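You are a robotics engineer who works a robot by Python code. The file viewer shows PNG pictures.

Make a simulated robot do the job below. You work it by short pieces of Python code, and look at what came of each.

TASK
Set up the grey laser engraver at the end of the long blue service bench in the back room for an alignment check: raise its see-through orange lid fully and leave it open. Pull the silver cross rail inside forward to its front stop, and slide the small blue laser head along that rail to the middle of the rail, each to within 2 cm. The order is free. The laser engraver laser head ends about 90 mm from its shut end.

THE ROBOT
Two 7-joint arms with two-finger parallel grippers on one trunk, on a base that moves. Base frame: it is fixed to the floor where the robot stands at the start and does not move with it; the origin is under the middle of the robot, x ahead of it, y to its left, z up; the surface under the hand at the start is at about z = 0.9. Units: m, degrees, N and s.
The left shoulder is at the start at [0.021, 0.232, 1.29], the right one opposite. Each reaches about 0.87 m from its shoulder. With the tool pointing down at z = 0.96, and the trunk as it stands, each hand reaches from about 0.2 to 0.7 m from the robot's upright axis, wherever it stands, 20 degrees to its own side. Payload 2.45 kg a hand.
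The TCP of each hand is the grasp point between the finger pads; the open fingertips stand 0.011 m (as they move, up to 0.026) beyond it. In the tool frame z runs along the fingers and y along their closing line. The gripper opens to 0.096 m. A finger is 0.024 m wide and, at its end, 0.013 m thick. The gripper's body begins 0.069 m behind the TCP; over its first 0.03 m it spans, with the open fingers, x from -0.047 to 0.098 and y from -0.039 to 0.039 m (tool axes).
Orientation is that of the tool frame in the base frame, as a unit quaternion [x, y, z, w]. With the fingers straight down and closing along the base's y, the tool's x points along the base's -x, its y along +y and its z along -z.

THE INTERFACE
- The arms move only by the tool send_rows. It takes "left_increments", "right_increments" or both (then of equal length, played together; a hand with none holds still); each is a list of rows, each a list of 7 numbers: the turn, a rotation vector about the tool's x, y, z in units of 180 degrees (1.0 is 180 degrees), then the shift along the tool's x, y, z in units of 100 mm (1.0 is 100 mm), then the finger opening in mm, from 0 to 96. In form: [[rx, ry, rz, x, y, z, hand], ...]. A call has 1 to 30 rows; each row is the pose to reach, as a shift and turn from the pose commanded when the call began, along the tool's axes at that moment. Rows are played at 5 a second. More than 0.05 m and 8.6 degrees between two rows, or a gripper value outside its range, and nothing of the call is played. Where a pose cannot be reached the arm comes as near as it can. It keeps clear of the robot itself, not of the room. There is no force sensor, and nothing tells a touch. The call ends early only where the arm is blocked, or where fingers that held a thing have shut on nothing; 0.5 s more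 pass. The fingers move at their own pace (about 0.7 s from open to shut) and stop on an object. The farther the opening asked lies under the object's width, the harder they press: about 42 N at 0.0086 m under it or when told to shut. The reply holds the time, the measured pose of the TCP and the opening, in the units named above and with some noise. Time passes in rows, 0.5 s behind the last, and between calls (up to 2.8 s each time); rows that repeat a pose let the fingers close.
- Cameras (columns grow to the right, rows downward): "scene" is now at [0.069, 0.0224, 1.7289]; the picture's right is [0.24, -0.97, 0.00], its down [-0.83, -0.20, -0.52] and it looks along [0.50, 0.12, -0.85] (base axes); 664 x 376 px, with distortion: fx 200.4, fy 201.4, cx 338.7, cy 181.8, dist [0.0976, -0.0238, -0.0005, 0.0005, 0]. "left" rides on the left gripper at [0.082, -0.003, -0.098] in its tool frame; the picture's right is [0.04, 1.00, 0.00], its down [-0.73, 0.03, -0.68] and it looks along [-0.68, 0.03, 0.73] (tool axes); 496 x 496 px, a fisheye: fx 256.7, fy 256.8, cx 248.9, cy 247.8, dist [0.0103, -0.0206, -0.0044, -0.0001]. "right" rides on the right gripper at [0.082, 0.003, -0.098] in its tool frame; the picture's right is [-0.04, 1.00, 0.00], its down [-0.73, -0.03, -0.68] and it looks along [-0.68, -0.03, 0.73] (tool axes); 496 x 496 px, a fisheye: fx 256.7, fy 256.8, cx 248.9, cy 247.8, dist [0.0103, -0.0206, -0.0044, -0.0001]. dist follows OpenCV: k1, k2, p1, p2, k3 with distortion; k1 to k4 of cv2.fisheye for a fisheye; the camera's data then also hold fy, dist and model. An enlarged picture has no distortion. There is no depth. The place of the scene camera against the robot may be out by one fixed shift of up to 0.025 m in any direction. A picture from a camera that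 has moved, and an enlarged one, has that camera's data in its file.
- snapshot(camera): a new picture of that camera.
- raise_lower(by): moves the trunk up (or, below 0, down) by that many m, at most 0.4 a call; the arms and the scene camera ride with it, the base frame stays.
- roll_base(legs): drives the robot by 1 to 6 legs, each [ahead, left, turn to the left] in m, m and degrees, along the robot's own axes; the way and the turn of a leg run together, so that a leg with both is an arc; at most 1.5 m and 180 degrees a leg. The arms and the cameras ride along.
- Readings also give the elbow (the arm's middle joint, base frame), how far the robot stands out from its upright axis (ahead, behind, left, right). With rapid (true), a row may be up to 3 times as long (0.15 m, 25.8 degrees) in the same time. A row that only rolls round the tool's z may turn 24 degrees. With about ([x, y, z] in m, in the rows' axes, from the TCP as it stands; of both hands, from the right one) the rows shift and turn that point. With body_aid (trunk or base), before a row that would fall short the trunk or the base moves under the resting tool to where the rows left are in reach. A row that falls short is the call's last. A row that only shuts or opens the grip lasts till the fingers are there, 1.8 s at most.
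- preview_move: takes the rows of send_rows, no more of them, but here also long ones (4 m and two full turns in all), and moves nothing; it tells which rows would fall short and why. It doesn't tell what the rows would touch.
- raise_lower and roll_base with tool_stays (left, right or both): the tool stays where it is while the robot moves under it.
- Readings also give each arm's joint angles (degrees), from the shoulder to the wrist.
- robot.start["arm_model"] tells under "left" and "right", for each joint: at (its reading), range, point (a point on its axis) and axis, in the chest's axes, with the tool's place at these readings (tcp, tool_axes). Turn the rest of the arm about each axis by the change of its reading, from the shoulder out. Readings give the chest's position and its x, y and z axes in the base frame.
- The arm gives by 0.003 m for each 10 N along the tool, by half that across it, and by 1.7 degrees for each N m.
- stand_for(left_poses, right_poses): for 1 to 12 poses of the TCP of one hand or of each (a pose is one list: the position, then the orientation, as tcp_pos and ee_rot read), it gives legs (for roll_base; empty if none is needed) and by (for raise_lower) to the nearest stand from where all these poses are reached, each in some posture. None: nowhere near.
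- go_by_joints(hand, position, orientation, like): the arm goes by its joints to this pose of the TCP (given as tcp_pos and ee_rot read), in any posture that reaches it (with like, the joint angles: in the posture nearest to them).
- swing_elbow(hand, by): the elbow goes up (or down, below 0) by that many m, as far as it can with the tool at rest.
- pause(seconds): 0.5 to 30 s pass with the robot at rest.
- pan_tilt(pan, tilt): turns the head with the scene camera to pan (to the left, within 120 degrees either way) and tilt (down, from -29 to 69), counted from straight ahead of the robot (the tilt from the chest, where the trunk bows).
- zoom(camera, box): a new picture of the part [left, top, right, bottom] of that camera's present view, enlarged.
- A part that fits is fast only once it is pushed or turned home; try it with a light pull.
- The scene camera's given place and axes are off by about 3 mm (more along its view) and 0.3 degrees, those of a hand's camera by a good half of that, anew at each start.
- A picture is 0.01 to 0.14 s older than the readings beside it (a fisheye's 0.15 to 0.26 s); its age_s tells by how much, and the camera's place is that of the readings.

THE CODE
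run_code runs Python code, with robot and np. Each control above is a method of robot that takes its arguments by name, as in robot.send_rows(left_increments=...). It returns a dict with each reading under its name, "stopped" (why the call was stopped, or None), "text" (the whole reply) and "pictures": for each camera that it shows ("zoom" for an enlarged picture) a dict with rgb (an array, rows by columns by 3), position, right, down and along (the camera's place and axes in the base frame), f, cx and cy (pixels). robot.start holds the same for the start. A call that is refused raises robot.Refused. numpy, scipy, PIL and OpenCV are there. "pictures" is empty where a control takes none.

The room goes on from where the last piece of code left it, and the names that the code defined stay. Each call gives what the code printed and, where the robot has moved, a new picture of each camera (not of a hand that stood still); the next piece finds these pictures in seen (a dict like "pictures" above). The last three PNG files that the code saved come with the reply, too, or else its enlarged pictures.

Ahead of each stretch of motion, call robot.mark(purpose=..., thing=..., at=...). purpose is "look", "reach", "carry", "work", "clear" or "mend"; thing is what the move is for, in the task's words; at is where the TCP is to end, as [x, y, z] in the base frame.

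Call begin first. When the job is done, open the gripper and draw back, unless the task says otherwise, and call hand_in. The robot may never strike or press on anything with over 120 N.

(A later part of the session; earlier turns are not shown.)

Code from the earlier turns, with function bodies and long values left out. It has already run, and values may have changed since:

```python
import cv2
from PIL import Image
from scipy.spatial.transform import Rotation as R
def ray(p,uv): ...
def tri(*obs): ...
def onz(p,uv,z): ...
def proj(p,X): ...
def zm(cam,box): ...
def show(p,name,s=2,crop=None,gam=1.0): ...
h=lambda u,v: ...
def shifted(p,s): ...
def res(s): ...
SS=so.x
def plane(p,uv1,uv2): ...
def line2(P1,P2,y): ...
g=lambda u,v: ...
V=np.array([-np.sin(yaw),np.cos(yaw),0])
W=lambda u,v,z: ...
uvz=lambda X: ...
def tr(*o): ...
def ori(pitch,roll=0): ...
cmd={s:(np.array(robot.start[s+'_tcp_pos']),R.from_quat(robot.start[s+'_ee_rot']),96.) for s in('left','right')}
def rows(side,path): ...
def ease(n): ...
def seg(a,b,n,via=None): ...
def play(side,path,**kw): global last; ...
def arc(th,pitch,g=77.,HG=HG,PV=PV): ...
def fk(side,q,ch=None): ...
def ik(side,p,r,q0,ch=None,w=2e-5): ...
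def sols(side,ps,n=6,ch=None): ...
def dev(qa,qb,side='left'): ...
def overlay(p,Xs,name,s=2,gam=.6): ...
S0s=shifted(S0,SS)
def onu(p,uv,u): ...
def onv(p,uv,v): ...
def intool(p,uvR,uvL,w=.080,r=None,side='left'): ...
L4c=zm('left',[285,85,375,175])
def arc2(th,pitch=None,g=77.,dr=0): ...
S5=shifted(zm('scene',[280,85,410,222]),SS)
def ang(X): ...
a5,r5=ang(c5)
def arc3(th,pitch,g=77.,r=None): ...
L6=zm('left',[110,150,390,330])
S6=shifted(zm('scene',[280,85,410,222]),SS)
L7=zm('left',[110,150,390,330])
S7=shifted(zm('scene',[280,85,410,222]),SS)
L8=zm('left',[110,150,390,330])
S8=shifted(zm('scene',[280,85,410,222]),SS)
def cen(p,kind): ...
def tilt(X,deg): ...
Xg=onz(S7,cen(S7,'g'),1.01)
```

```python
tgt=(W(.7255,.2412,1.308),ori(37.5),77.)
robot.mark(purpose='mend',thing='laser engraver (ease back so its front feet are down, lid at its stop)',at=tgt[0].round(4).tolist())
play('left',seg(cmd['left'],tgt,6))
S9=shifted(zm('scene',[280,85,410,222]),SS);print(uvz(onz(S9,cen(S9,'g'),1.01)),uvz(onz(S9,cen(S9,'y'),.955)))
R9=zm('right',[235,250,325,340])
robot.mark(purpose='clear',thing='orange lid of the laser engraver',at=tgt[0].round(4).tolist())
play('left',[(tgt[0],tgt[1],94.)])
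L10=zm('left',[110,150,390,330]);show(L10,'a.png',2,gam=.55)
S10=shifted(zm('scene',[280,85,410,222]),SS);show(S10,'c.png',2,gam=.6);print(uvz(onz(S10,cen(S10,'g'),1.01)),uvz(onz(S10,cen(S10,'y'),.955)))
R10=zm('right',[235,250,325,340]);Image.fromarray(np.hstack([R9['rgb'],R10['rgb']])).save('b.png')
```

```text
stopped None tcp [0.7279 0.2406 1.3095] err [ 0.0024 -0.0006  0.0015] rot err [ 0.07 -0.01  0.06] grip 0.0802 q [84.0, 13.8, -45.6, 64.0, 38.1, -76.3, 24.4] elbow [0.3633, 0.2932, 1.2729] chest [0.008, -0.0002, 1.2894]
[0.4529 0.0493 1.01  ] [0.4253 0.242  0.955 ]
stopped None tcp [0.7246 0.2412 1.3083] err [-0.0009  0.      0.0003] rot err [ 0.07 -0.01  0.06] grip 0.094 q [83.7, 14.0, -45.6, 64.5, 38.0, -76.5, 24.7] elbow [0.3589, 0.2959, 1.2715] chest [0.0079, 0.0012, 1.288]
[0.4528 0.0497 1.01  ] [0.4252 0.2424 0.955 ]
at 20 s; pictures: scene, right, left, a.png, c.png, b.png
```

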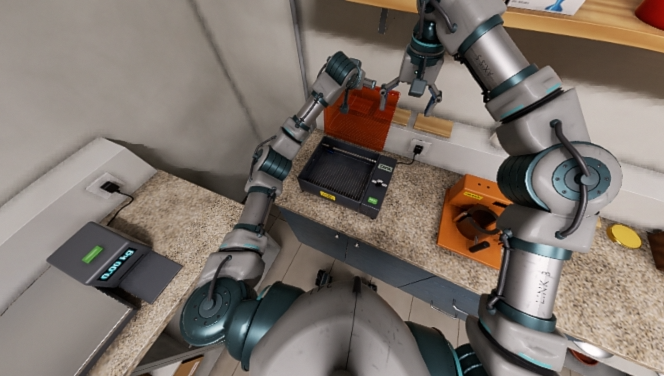

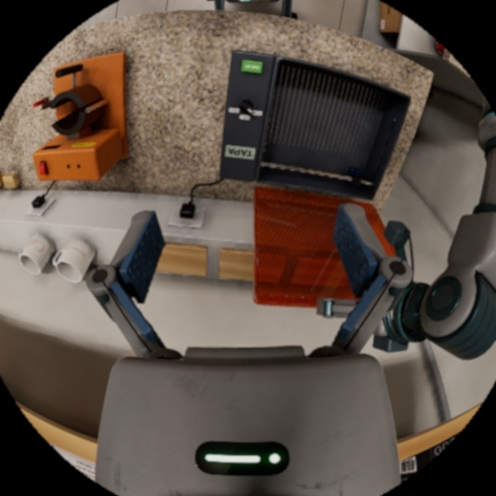

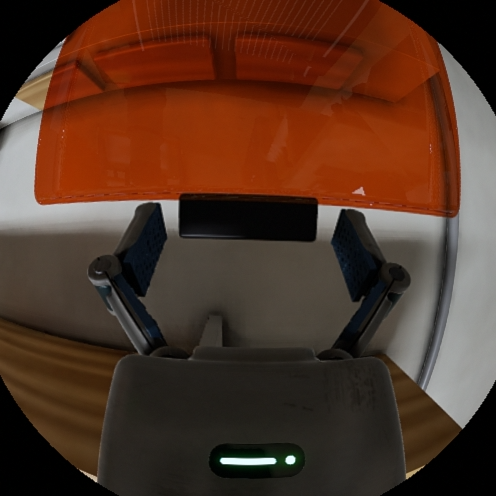

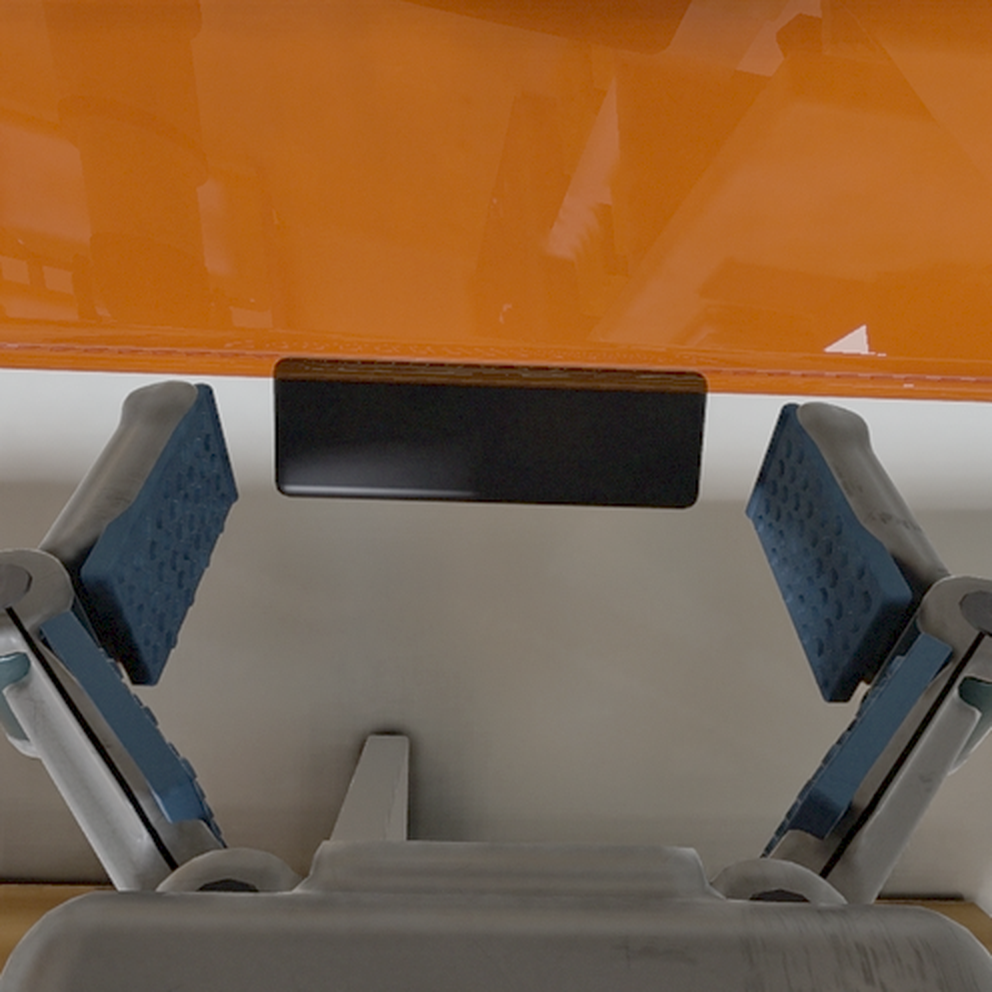

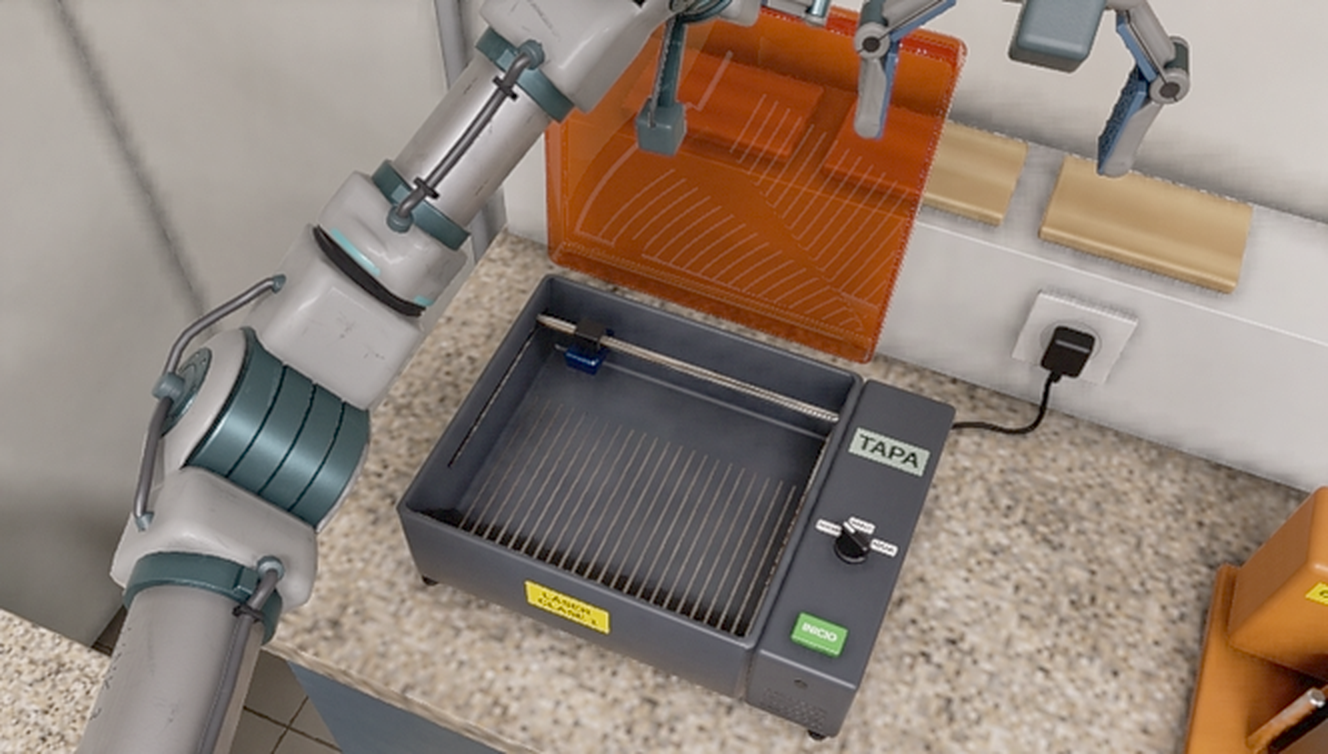

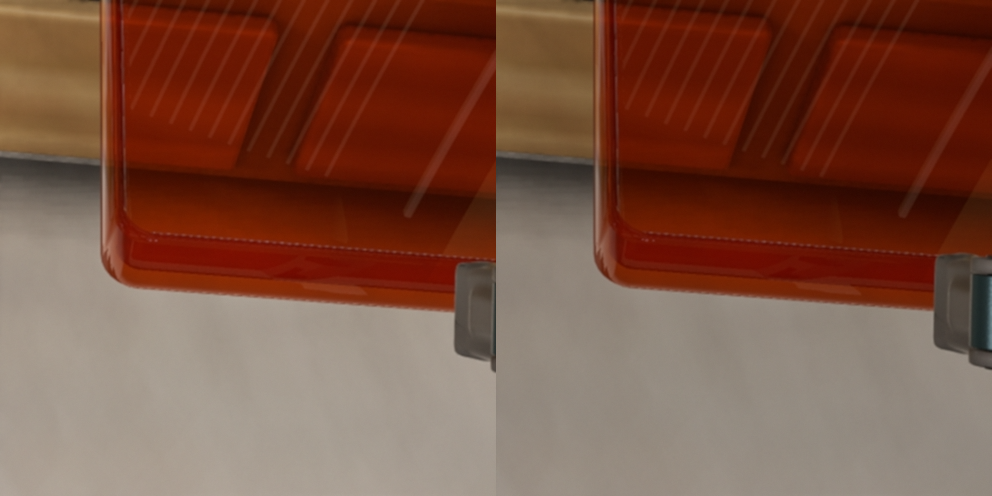

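```python
S11=shifted(zm('scene',[305,133,355,163]),SS);show(S11,'a.png',2,gam=.55)
R11=zm('right',[335,152,380,197]);show(R11,'b.png',2,gam=.55)
S12=shifted(zm('scene',[290,125,400,222]),SS);show(S12,'c.png',2,gam=.55)
```

```text
at 20 s; pictures: a.png, b.png, c.png
```

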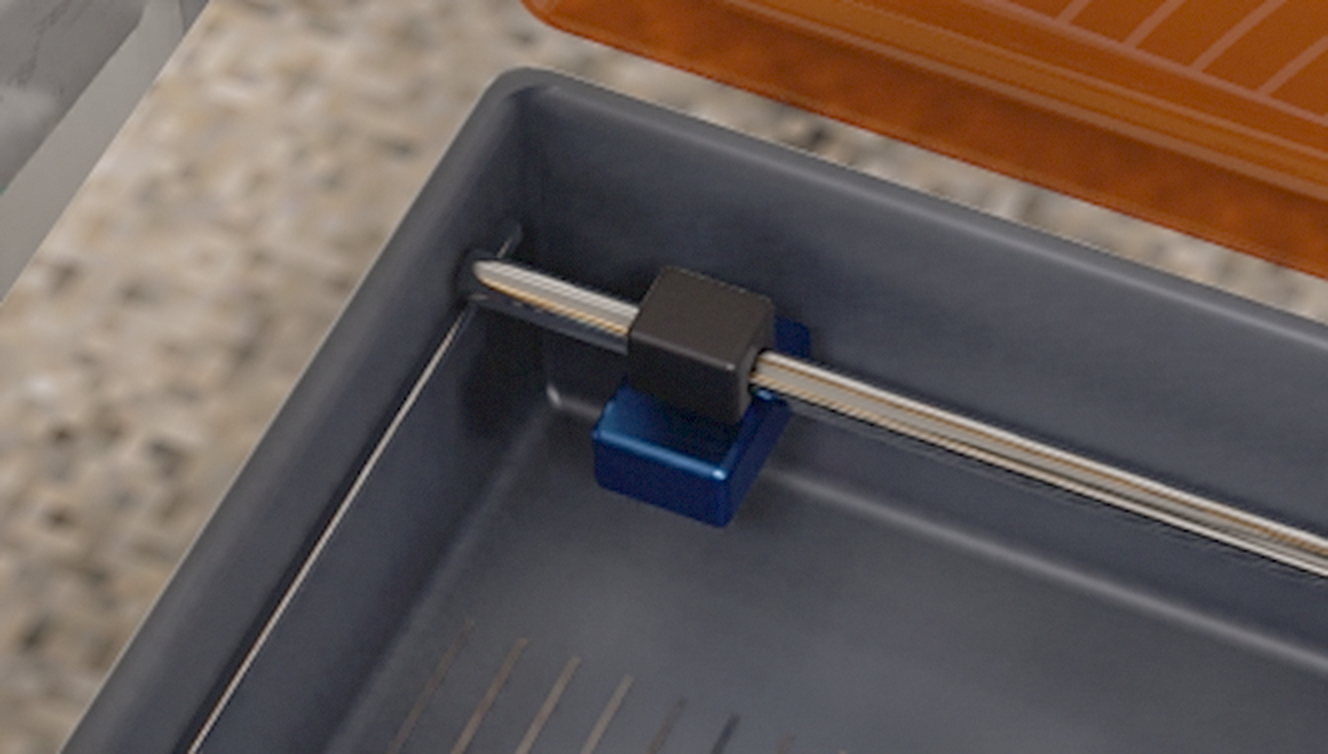

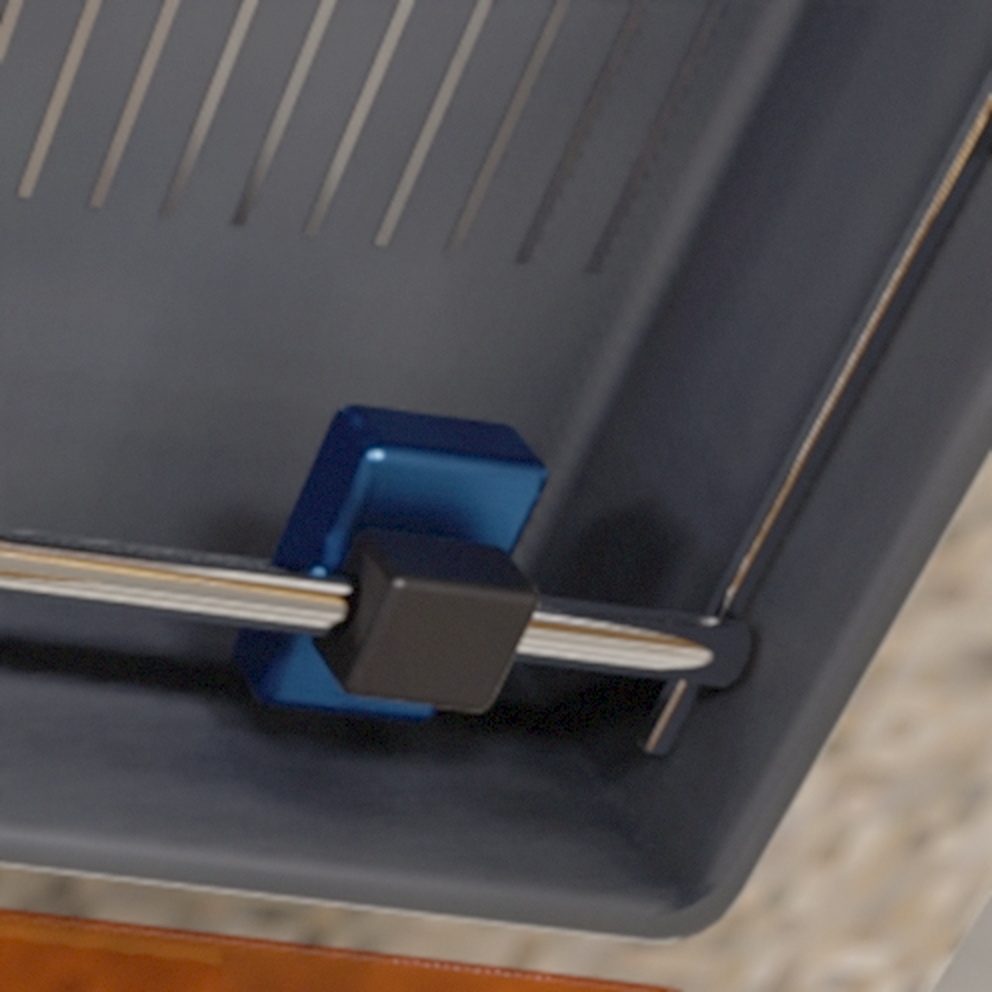

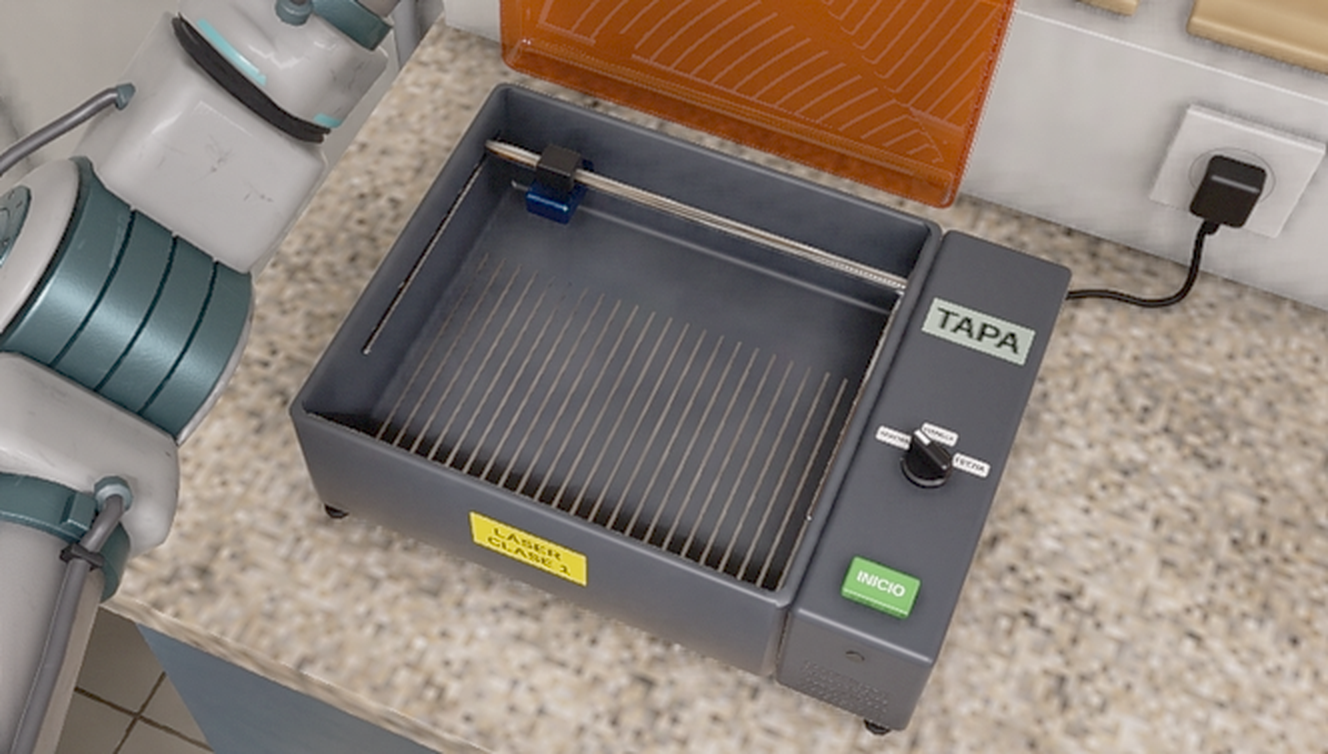

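```python
P2={'car top FR':((732,366),(398,581),(205,557)),
'car top FL':((628,334),(539,593),(330,562)),
'car top BL':((667,266),(488,712),(300,623)),
'car top BR':((774,298),(350,695),(179,616)),
'blue top FR':((720,474),(375,455),(212,414)),
'blue top FL':((593,432),(547,468),(368,418)),
'blue bot FR':((724,527),(343,405),(205,332)),
'blue top BR':((810,326),(259,702),None),
'rail L end':((467,275),(745,655),(525,550)),
'body BL':((512,68),(708,935),(470,753)),
}
for k,v in P2.items():
    ob=[(p,h(*uv)) for p,uv in zip((S11,R11,L4c),v) if uv]
    print(k,tr(*ob),tr(*ob[1:]) if len(ob)==3 else '')
print('guide front L',uvz(onz(S12,h(366,353),.972)),'R',uvz(onz(S12,h(809,519),.972)),'guide back',uvz(onz(S11,h(520,228),.972)))
print('rail',uvz(onz(S12,h(487,147),.982)),uvz(onz(S12,h(905,288),.982)))
for nm,uv in(('FL',(290,408)),('FLin',(305,410)),('FR',(790,606)),('FRin',(778,592)),('BL',(498,84)),('BR',(943,226))):print(nm,uvz(onz(S12,h(*uv),1.005)))
```

```text
car top FR (array([0.6568, 0.3187, 0.9979]), [0.0027, 0.0033, 0.0039]) (array([0.6583, 0.3187, 0.9984]), [0.0033, 0.0033])
car top FL (array([0.6557, 0.3404, 0.9984]), [0.0027, 0.0037, 0.0044]) (array([0.6572, 0.3405, 0.9989]), [0.0038, 0.0038])
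car top BL (array([0.6747, 0.3409, 0.9986]), [0.0029, 0.0035, 0.0043]) (array([0.6765, 0.3413, 0.9989]), [0.0036, 0.0036])
car top BR (array([0.675 , 0.3185, 0.9984]), [0.0025, 0.0028, 0.0037]) (array([0.6766, 0.3187, 0.9987]), [0.003, 0.003])
blue top FR (array([0.6465, 0.3172, 0.978 ]), [0.0029, 0.0032, 0.004]) (array([0.648 , 0.3171, 0.9786]), [0.0033, 0.0033])
blue top FL (array([0.6452, 0.3438, 0.9787]), [0.0024, 0.0036, 0.0041]) (array([0.6463, 0.3437, 0.9792]), [0.0037, 0.0037])
blue bot FR (array([0.645 , 0.3158, 0.964 ]), [0.003, 0.003, 0.0037]) (array([0.6465, 0.3156, 0.9648]), [0.003, 0.003])
blue top BR (array([0.6949, 0.3203, 0.9643]), [0.0006, 0.0006]) 
rail L end (array([0.6646, 0.3801, 0.9892]), [0.003, 0.003, 0.0037]) (array([0.6664, 0.3806, 0.9896]), [0.0029, 0.0029])
body BL (array([0.7012, 0.3853, 1.009 ]), [0.003, 0.0034, 0.0031]) (array([0.703 , 0.3851, 1.0094]), [0.0028, 0.0028])
guide front L [0.4982 0.3827 0.972 ] R [0.4968 0.1006 0.972 ] guide back [0.6897 0.3826 0.972 ]
rail [0.666  0.3825 0.982 ] [0.6646 0.1    0.982 ]
FL [0.4299 0.3895 1.005 ]
FLin [0.4321 0.381  1.005 ]
FR [0.4261 0.0895 1.005 ]
FRin [0.4311 0.098  1.005 ]
BL [0.699  0.3887 1.005 ]
BR [0.7004 0.0913 1.005 ]
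at 20 s; pictures: none, as the robot has not moved
```

```python
RU,RZ,RV=.668,.987,.245
def railpose(u,v,pitch,roll,g,back=0,z=RZ,depth=.016):
    o=ori(pitch,roll);return (W(u,v,z)-o.apply([0,0,depth+back]),o,g)
for roll in(90,-90):
    preR=railpose(RU,RV,72,roll,26.,.05)
    p2=seg(cmd['left'],preR,18,via=W(.56,.245,1.30))
    rest=[railpose(RU,RV,72,roll,26.),railpose(.59,RV,72,roll,9.),railpose(.50,RV,72,roll,9.),railpose(.51,.29,80,roll,36.),railpose(.51,.332,88,roll,36.),railpose(.51,.24,88,roll,18.)]
    print(roll,robot.preview_move(left_increments=rows('left',p2+rest))['text'],'cam side',uvz(preR[1].apply([1,0,0])))
    q=np.array(last['left_joint angles'])
    for i,ps in enumerate(p2+rest):
        q,e=ik('left',ps[0],ps[1],q)
        gw=ps[2]/2000
        body=np.array([[x,y,z] for x in(-.05,.03) for y in(-.042,.042) for z in(-.069,-.14)]+[[x,y*(gw+.022),z] for x in(-.012,.012) for y in(-1,1) for z in(-.025,.026)]+[[.11,0,-.1]]+[[x,y,-.21] for x in(-.06,.06) for y in(-.06,.06)])
        B=np.array([uvz(b) for b in ps[0]+ps[1].apply(body)])
        cl=(0.72+(B[:,2]-1.01)*.08-B[:,0])[B[:,2]<1.32].min()
        if i%2==0 or i>16:print('  ',i,uvz(ps[0]),q.round(0),round(e,3),'lid clear',round(cl,3))
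```

```text
90 every row is in reach cam side [-0.  1. -0.]
   0 [0.7226 0.2413 1.3078] [ 84.  14. -46.  63.  38. -76.  23.] 0.0 lid clear -0.008
   2 [0.7024 0.2417 1.3055] [ 83.  17. -46.  69.  42. -79.  19.] 0.0 lid clear 0.007
   4 [0.6721 0.2425 1.2964] [ 82.  21. -47.  75.  48. -83.  11.] 0.0 lid clear 0.029
   6 [0.6428 0.2433 1.2753] [ 81.  25. -49.  81.  54. -86.   0.] 0.0 lid clear 0.049
   8 [0.6233 0.244  1.2394] [ 80.  27. -52.  83.  59. -88. -13.] 0.0 lid clear 0.061
   10 [0.6173 0.2446 1.1906] [ 78.  27. -55.  81.  61. -89. -28.] 0.0 lid clear 0.063
   12 [0.6236 0.2449 1.1355] [ 76.  25. -59.  75.  61. -87. -42.] 0.0 lid clear 0.056
   14 [0.636  0.245  1.0855] [ 75.  22. -63.  67.  60. -85. -54.] 0.0 lid clear 0.044
   16 [0.6461 0.245  1.0542] [ 75.  18. -65.  61.  59. -83. -62.] 0.0 lid clear 0.035
   17 [0.6476 0.245  1.0498] [ 75.  18. -66.  60.  59. -82. -63.] 0.0 lid clear 0.033
   18 [0.6631 0.245  1.0022] [ 72.  14. -67.  50.  58. -76. -67.] 0.0 lid clear 0.014
   19 [0.5851 0.245  1.0022] [ 66.  27. -67.  80.  56. -82. -53.] 0.0 lid clear 0.1
   20 [0.4951 0.245  1.0022] [ 61.  38. -67. 103.  55. -87. -42.] 0.0 lid clear 0.19
   21 [0.5072 0.29   1.0028] [ 64.  39. -65.  93.  63. -90. -52.] 0.0 lid clear 0.167
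   22 [0.5094 0.332  1.003 ] [ 66.  38. -65.  83.  69. -95. -60.] 0.0 lid clear 0.167
   23 [0.5094 0.24   1.003 ] [ 66.  30. -67.  86.  67. -97. -50.] 0.0 lid clear 0.174
-90 every row is in reach cam side [-0. -1. -0.]
   0 [0.7226 0.2413 1.3078] [ 84.  14. -46.  63.  38. -76.  25.] 0.0 lid clear -0.008
   2 [0.7024 0.2417 1.3055] [ 83.  15. -46.  69.  37. -81.  33.] 0.0 lid clear 0.007
   4 [0.6721 0.2425 1.2964] [ 82.  18. -49.  76.  39. -88.  48.] 0.0 lid clear 0.029
   6 [0.6428 0.2433 1.2753] [ 80.  19. -48.  81.  39. -96.  63.] 0.0 lid clear 0.049
   8 [0.6233 0.244  1.2394] [  77.   19.  -46.   83.   39. -101.   78.] 0.0 lid clear 0.061
   10 [0.6173 0.2446 1.1906] [  72.   18.  -45.   81.   39. -103.   90.] 0.0 lid clear 0.063
   12 [0.6236 0.2449 1.1355] [  68.   15.  -42.   76.   38. -101.  100.] 0.0 lid clear 0.056
   14 [0.636  0.245  1.0855] [ 65.  12. -40.  68.  36. -97. 105.] 0.0 lid clear 0.044
   16 [0.6461 0.245  1.0542] [ 64.  10. -39.  61.  36. -93. 107.] 0.0 lid clear 0.035
   17 [0.6476 0.245  1.0498] [ 64.  10. -39.  60.  36. -93. 108.] 0.0 lid clear 0.033
   18 [0.6631 0.245  1.0022] [ 63.   7. -40.  50.  35. -85. 105.] 0.0 lid clear 0.014
   19 [0.5851 0.245  1.0022] [ 52.  17. -39.  80.  35. -96. 114.] 0.0 lid clear 0.1
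   20 [0.4951 0.245  1.0022] [  41.   25.  -37.  103.   37. -104.  122.] 0.0 lid clear 0.19
   21 [0.5072 0.29   1.0028] [  46.   26.  -35.   93.   42. -107.  115.] 0.0 lid clear 0.167
   22 [0.5094 0.332  1.003 ] [  50.   27.  -34.   83.   46. -111.  109.] 0.0 lid clear 0.167
   23 [0.5094 0.24   1.003 ] [  50.   19.  -39.   86.   44. -113.  119.] 0.0 lid clear 0.174
at 20 s; pictures: scene
```

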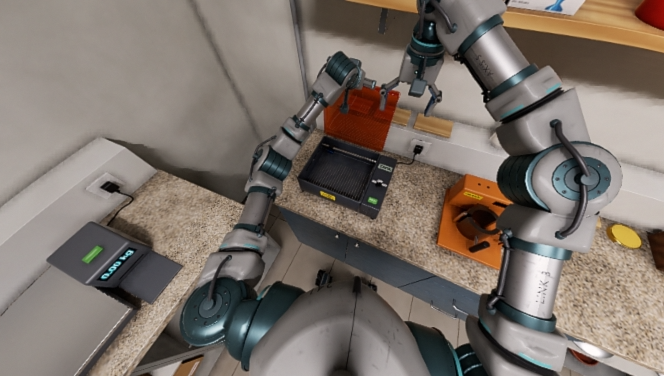

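```python
RV=.26
preR=railpose(RU,RV,72,90,28.,.045)
p2=seg(cmd['left'],preR,20,via=W(.56,.245,1.31))
a0=cmd['left'];rv=(a0[1].inv()*preR[1]).as_rotvec();ss=np.r_[0,0,ease(18)]
p2=[(p[0],a0[1]*R.from_rotvec(rv*s),94+(28-94)*s) for p,s in zip(p2,ss)]
print(np.degrees(np.linalg.norm(rv))*np.diff(ss).max())
robot.mark(purpose='reach',thing='silver cross rail',at=railpose(RU,RV,72,90,28.)[0].round(4).tolist())
play('left',p2)
L13=zm('left',[130,60,370,300]);show(L13,'a.png',2,gam=.55)
R13=zm('right',[290,125,385,215]);show(R13,'b.png',2,gam=.55)
```

```text
7.887816537724383
stopped None tcp [0.6492 0.2595 1.0456] err [ 0.     -0.0005  0.0006] rot err [0.06 0.13 0.37] grip 0.0285 q [74.1, 19.8, -65.2, 61.4, 58.8, -82.5, -63.4] elbow [0.3428, 0.3216, 1.2083] chest [0.0079, 0.0015, 1.2881]
at 25 s; pictures: scene, left, a.png, b.png
```

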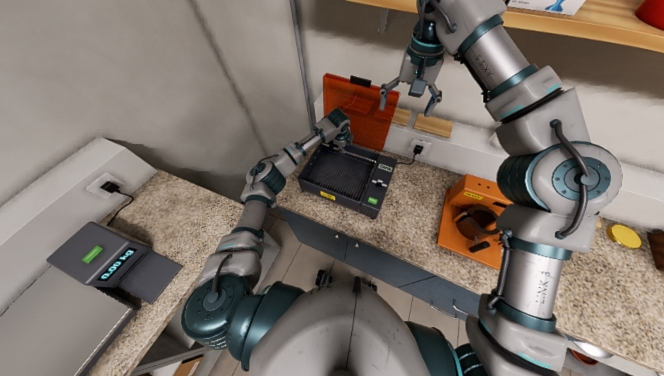

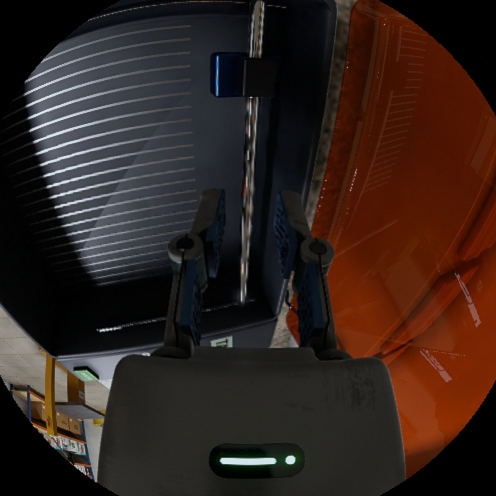

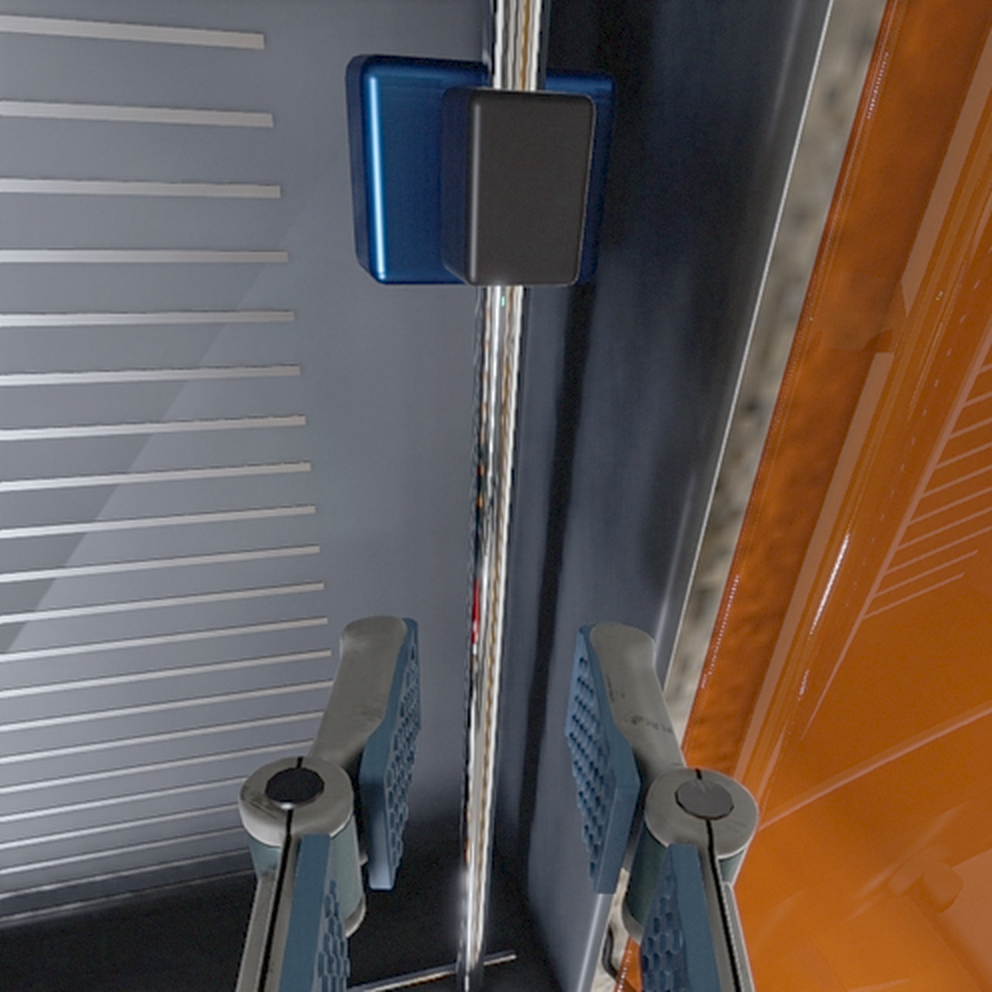

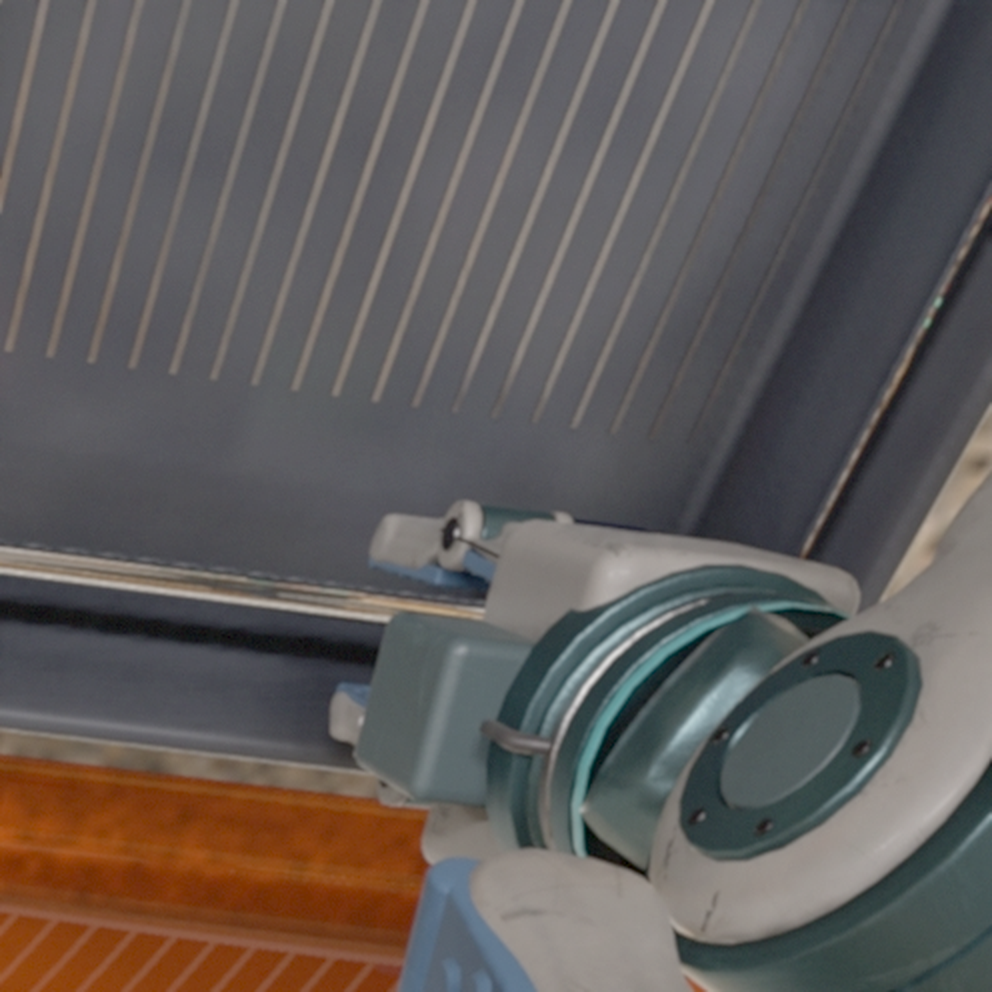

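```python
for k,uv in(('car top FR',(470,282)),('car top FL',(470,91)),('car top BL',(597,96)),('car top BR',(578,285)),('blue top FR',(378,281)),('blue top FL',(368,57))):
    print(k,tr((L13,h(*uv)),(L4c,h(*P2[k][2]))),tr((L13,h(*uv)),(R11,h(*P2[k][1]))),uvz(onz(L13,h(*uv),.998)))
print('rail',[uvz(onz(L13,h(*uv),.987)) for uv in((515,20),(503,300),(487,600),(471,960))])
print('back wall top outer',[uvz(onz(L13,h(*uv),1.006)) for uv in((830,10),(670,640))])
print('pad tip',intool(L13,(416,620),(579,627),.0285))
```

```text
car top FR (array([0.6554, 0.3201, 1.0025]), [0.0006, 0.0006]) (array([0.6591, 0.3178, 0.9929]), [0.0005, 0.0005]) [0.657  0.3187 0.998 ]
car top FL (array([0.6548, 0.342 , 1.0028]), [0.0009, 0.0009]) (array([0.6594, 0.3411, 0.9903]), [0.0004, 0.0004]) [0.6566 0.3411 0.998 ]
car top BL (array([0.6732, 0.3422, 1.0033]), [0.001, 0.001]) (array([0.6788, 0.3413, 0.9918]), [0.0001, 0.0001]) [0.6759 0.3412 0.998 ]
car top BR (array([0.6732, 0.3197, 1.003 ]), [0.0008, 0.0008]) (array([0.6773, 0.3175, 0.9947]), [0.0001, 0.0001]) [0.6758 0.3181 0.998 ]
blue top FR (array([0.6446, 0.3178, 0.9837]), [0.0011, 0.0011]) (array([0.6475, 0.3153, 0.9753]), [0.0007, 0.0007]) [0.6422 0.3191 0.998 ]
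blue top FL (array([0.6453, 0.3453, 0.9825]), [0.0011, 0.0011]) (array([0.6483, 0.3444, 0.9706]), [0.0004, 0.0004]) [0.6424 0.344  0.998 ]
rail [array([0.6666, 0.349 , 0.987 ]), array([0.6666, 0.3142, 0.987 ]), array([0.6655, 0.2563, 0.987 ]), array([0.6644, 0.1195, 0.987 ])]
back wall top outer [array([0.7065, 0.3512, 1.006 ]), array([0.7031, 0.2513, 1.006 ])]
pad tip (array([ 0.0133, -0.0012,  0.0215]), array([0.6548, 0.2729, 1.0248]))
at 25 s; pictures: none, as the robot has not moved
```

```python
RU=.6655
gR=railpose(RU,RV,72,90,24.,depth=.013)
robot.mark(purpose='reach',thing='silver cross rail',at=gR[0].round(4).tolist())
play('left',seg(cmd['left'],gR,5)+[(gR[0],gR[1],8.)])
L14=zm('left',[130,10,370,300]);show(L14,'a.png',2,gam=.55)
R14=zm('right',[260,50,420,210]);show(R14,'b.png',2,gam=.55)
```

```text
stopped None tcp [0.6615 0.2603 0.9993] err [ 0.      0.0003 -0.0001] rot err [0.04 0.02 0.03] grip 0.0096 q [71.5, 16.6, -65.7, 53.9, 57.2, -76.8, -66.5] elbow [0.3435, 0.3049, 1.193] chest [0.008, 0.0012, 1.288]
at 27 s; pictures: scene, left, a.png, b.png
```

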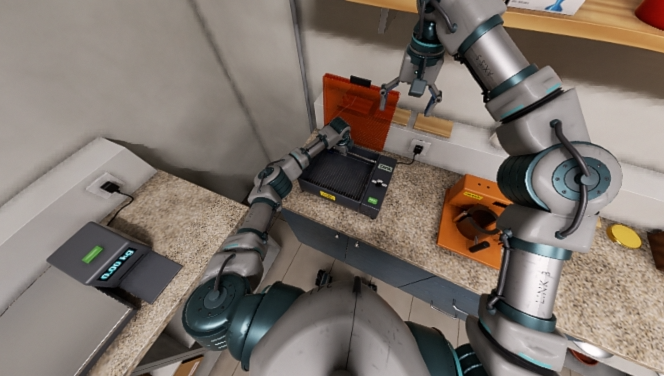

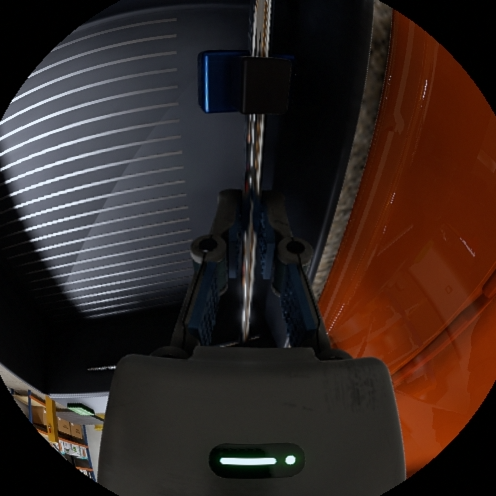

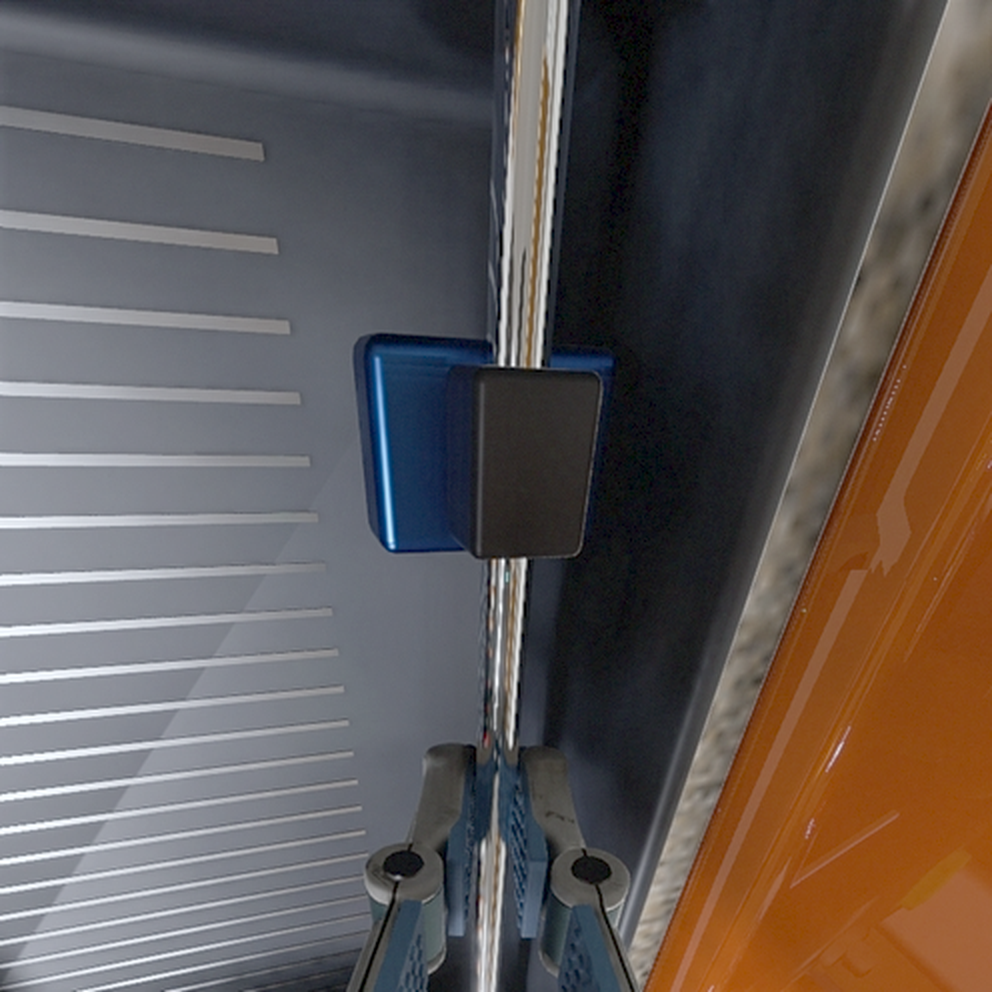

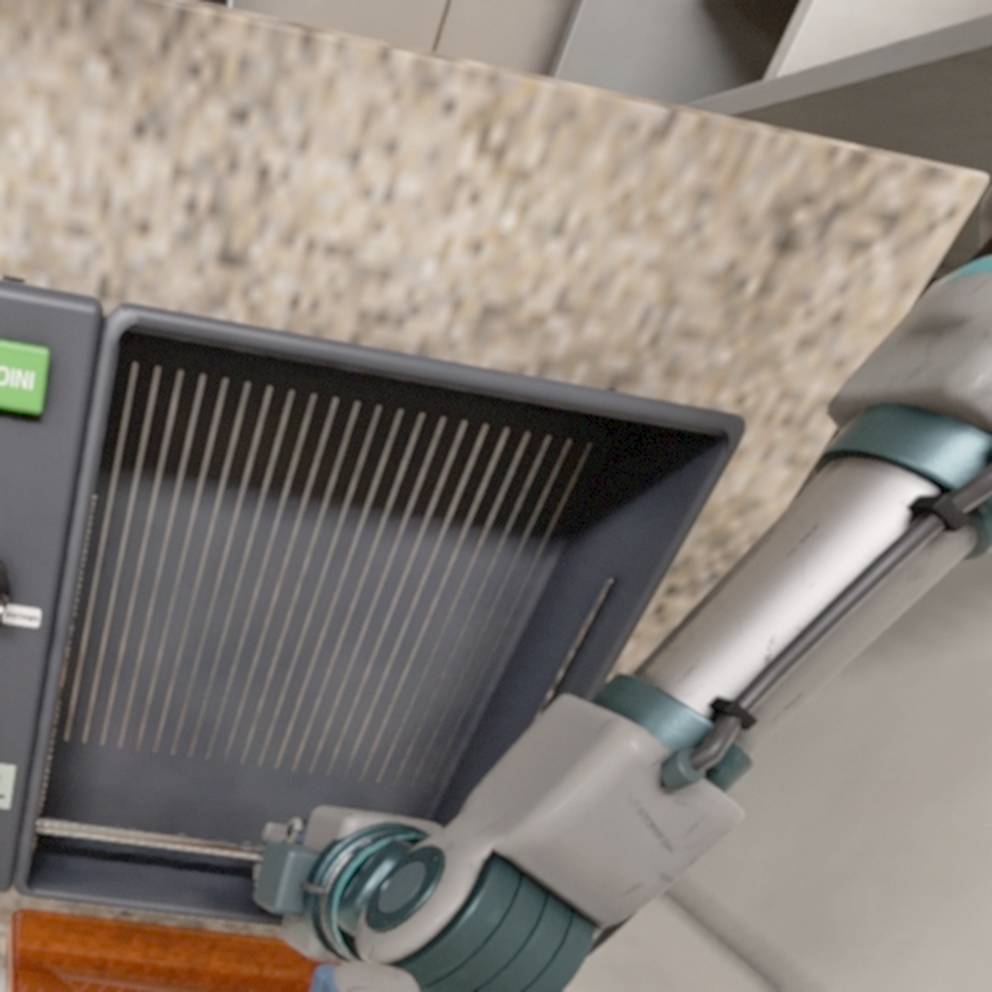

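```python
for a_,b_ in(((470,282),(473,556)),((470,91),(474,370)),((597,96),(603,374)),((578,285),(581,556)),((378,281),(391,549))):print(tr((L13,h(*a_)),(L14,h(*b_))))
print('guide front',uvz(onz(R14,h(611,578),.972)),uvz(onz(R14,h(94,495),.972)),'rail',uvz(onz(R14,h(38,827),.980)))
pull=lambda d:railpose(RU-d,RV,72,90,8.,depth=.013)
robot.mark(purpose='work',thing='silver cross rail',at=pull(.152)[0].round(4).tolist())
play('left',seg(cmd['left'],pull(.145),12))
L15=zm('left',[130,10,370,300]);show(L15,'a.png',2,gam=.55)
R15=zm('right',[260,50,420,210]);show(R15,'b.png',2,gam=.55)
S15=shifted(zm('scene',[290,125,400,222]),SS);show(S15,'c.png',2,gam=.55);print(uvz(onz(S15,cen(S15,'g'),1.01)))
```

```text
(array([0.655 , 0.3195, 1.0022]), [0.0007, 0.0007])
(array([0.5931, 0.3418, 1.2061]), [0.0003, 0.0003])
(array([0.6882, 0.341 , 0.9704]), [0.0003, 0.0003])
(array([0.6775, 0.317 , 0.9931]), [0.0005, 0.0005])
(array([0.6445, 0.3172, 0.9861]), [0.0001, 0.0001])
guide front [0.4996 0.381  0.972 ] [0.499  0.1011 0.972 ] rail [0.6706 0.1005 0.98  ]
stopped None tcp [0.5158 0.2602 0.9994] err [-0.0007  0.0002  0.    ] rot err [-0.12  0.03  0.03] grip 0.0096 q [62.1, 38.2, -66.4, 99.3, 56.0, -85.4, -45.0] elbow [0.2788, 0.4214, 1.164] chest [0.0064, 0.0016, 1.2885]
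[0.4527 0.0494 1.01  ]
at 30 s; pictures: scene, left, a.png, b.png, c.png
```

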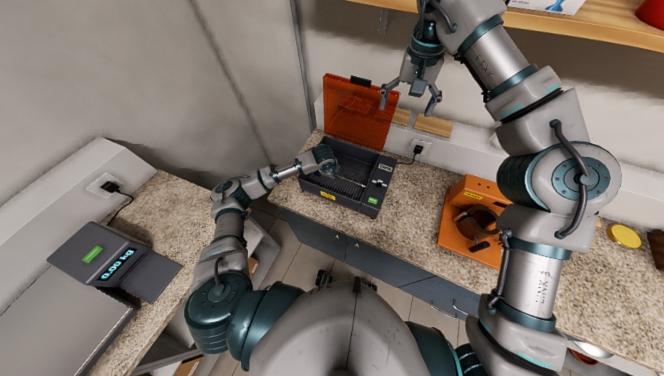

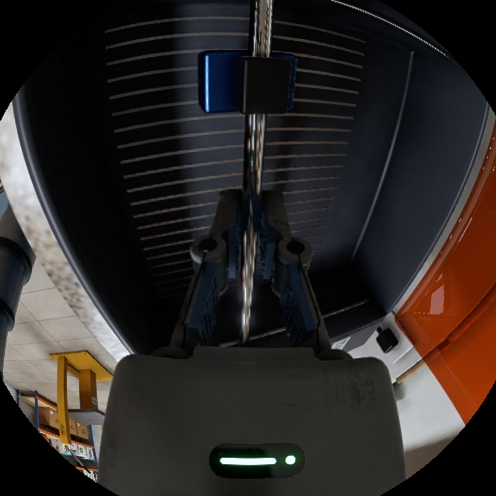

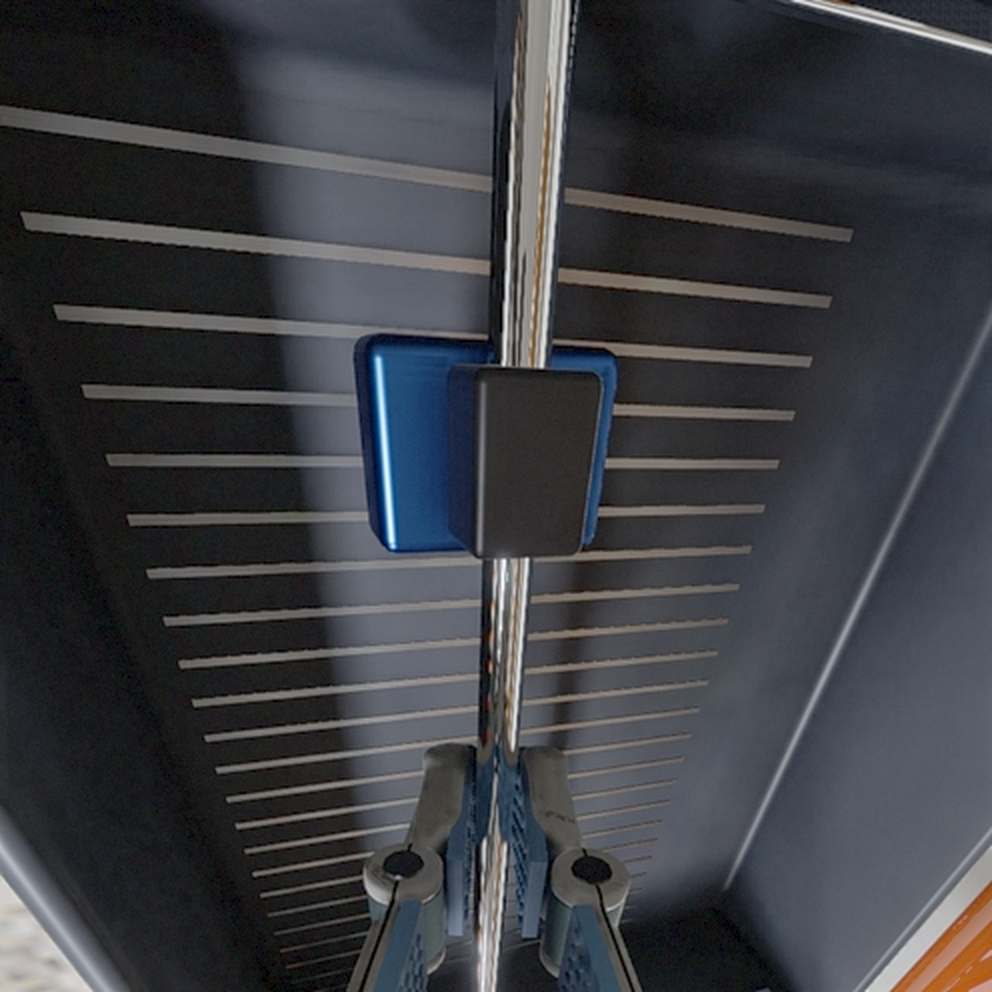

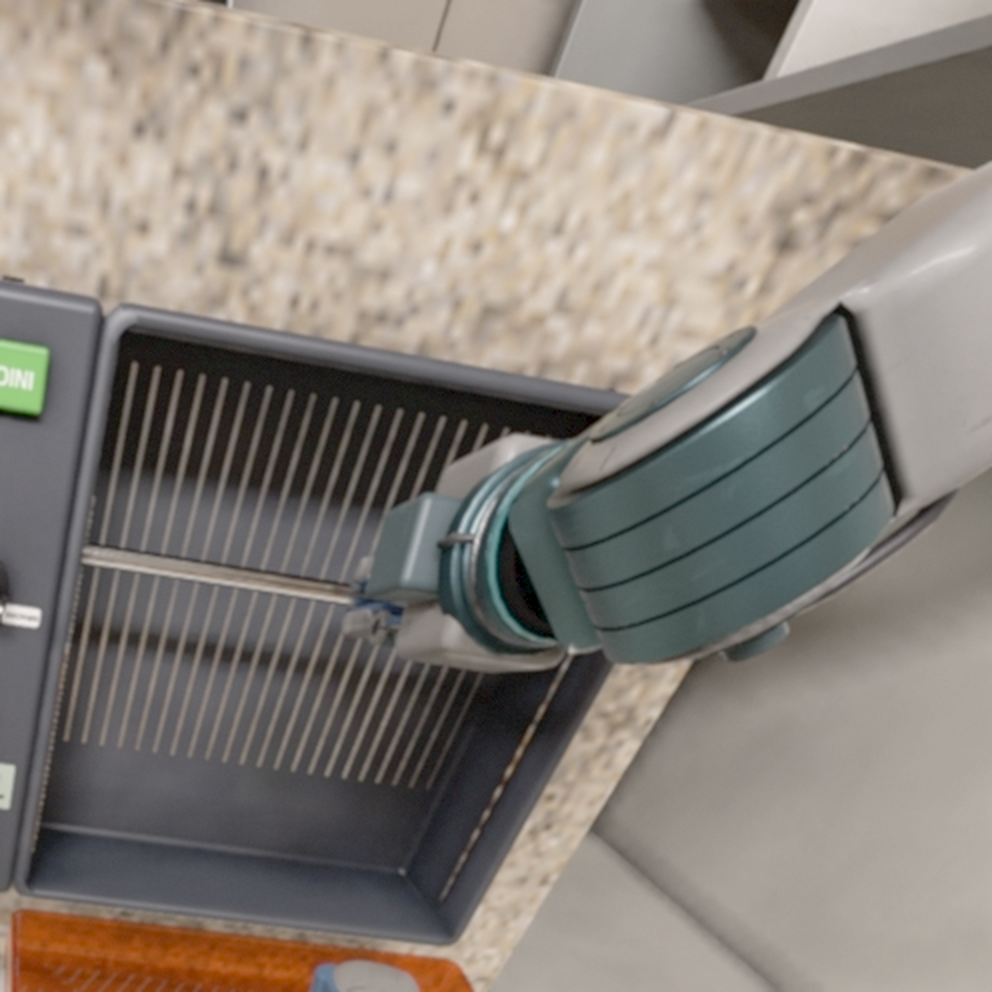

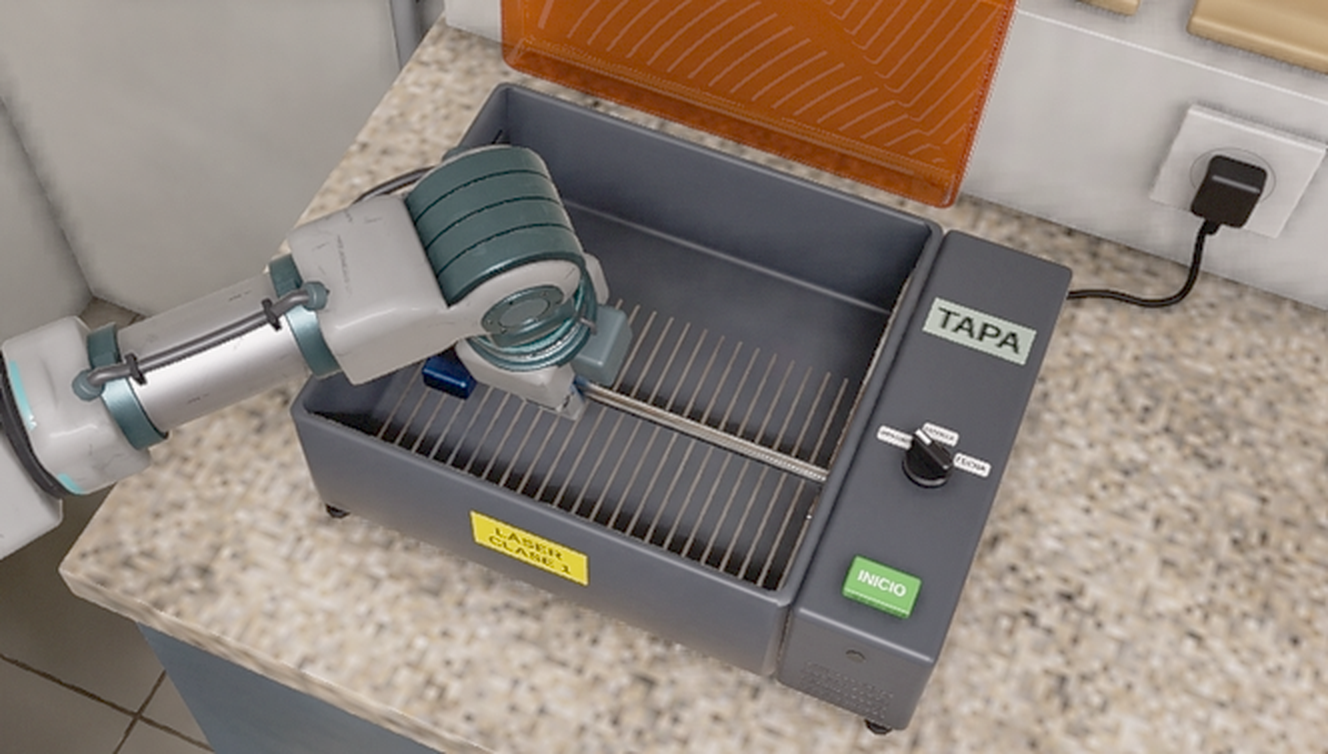

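```python
play('left',seg(cmd['left'],pull(.155),4))
R16=zm('right',[260,50,420,210]);show(R16,'b.png',2,gam=.55)
S16=shifted(zm('scene',[290,125,400,222]),SS);show(S16,'c.png',2,gam=.55);print(uvz(onz(S16,cen(S16,'g'),1.01)))
```

```text
stopped None tcp [0.5118 0.2598 0.9989] err [ 0.0054 -0.0002 -0.0005] rot err [-0.46 -0.12  0.1 ] grip 0.0096 q [61.5, 39.2, -66.2, 101.4, 55.6, -85.3, -44.0] elbow [0.2782, 0.4305, 1.1635] chest [0.0095, 0.0013, 1.289]
[0.4526 0.0495 1.01  ]
at 31 s; pictures: scene, left, b.png, c.png
```

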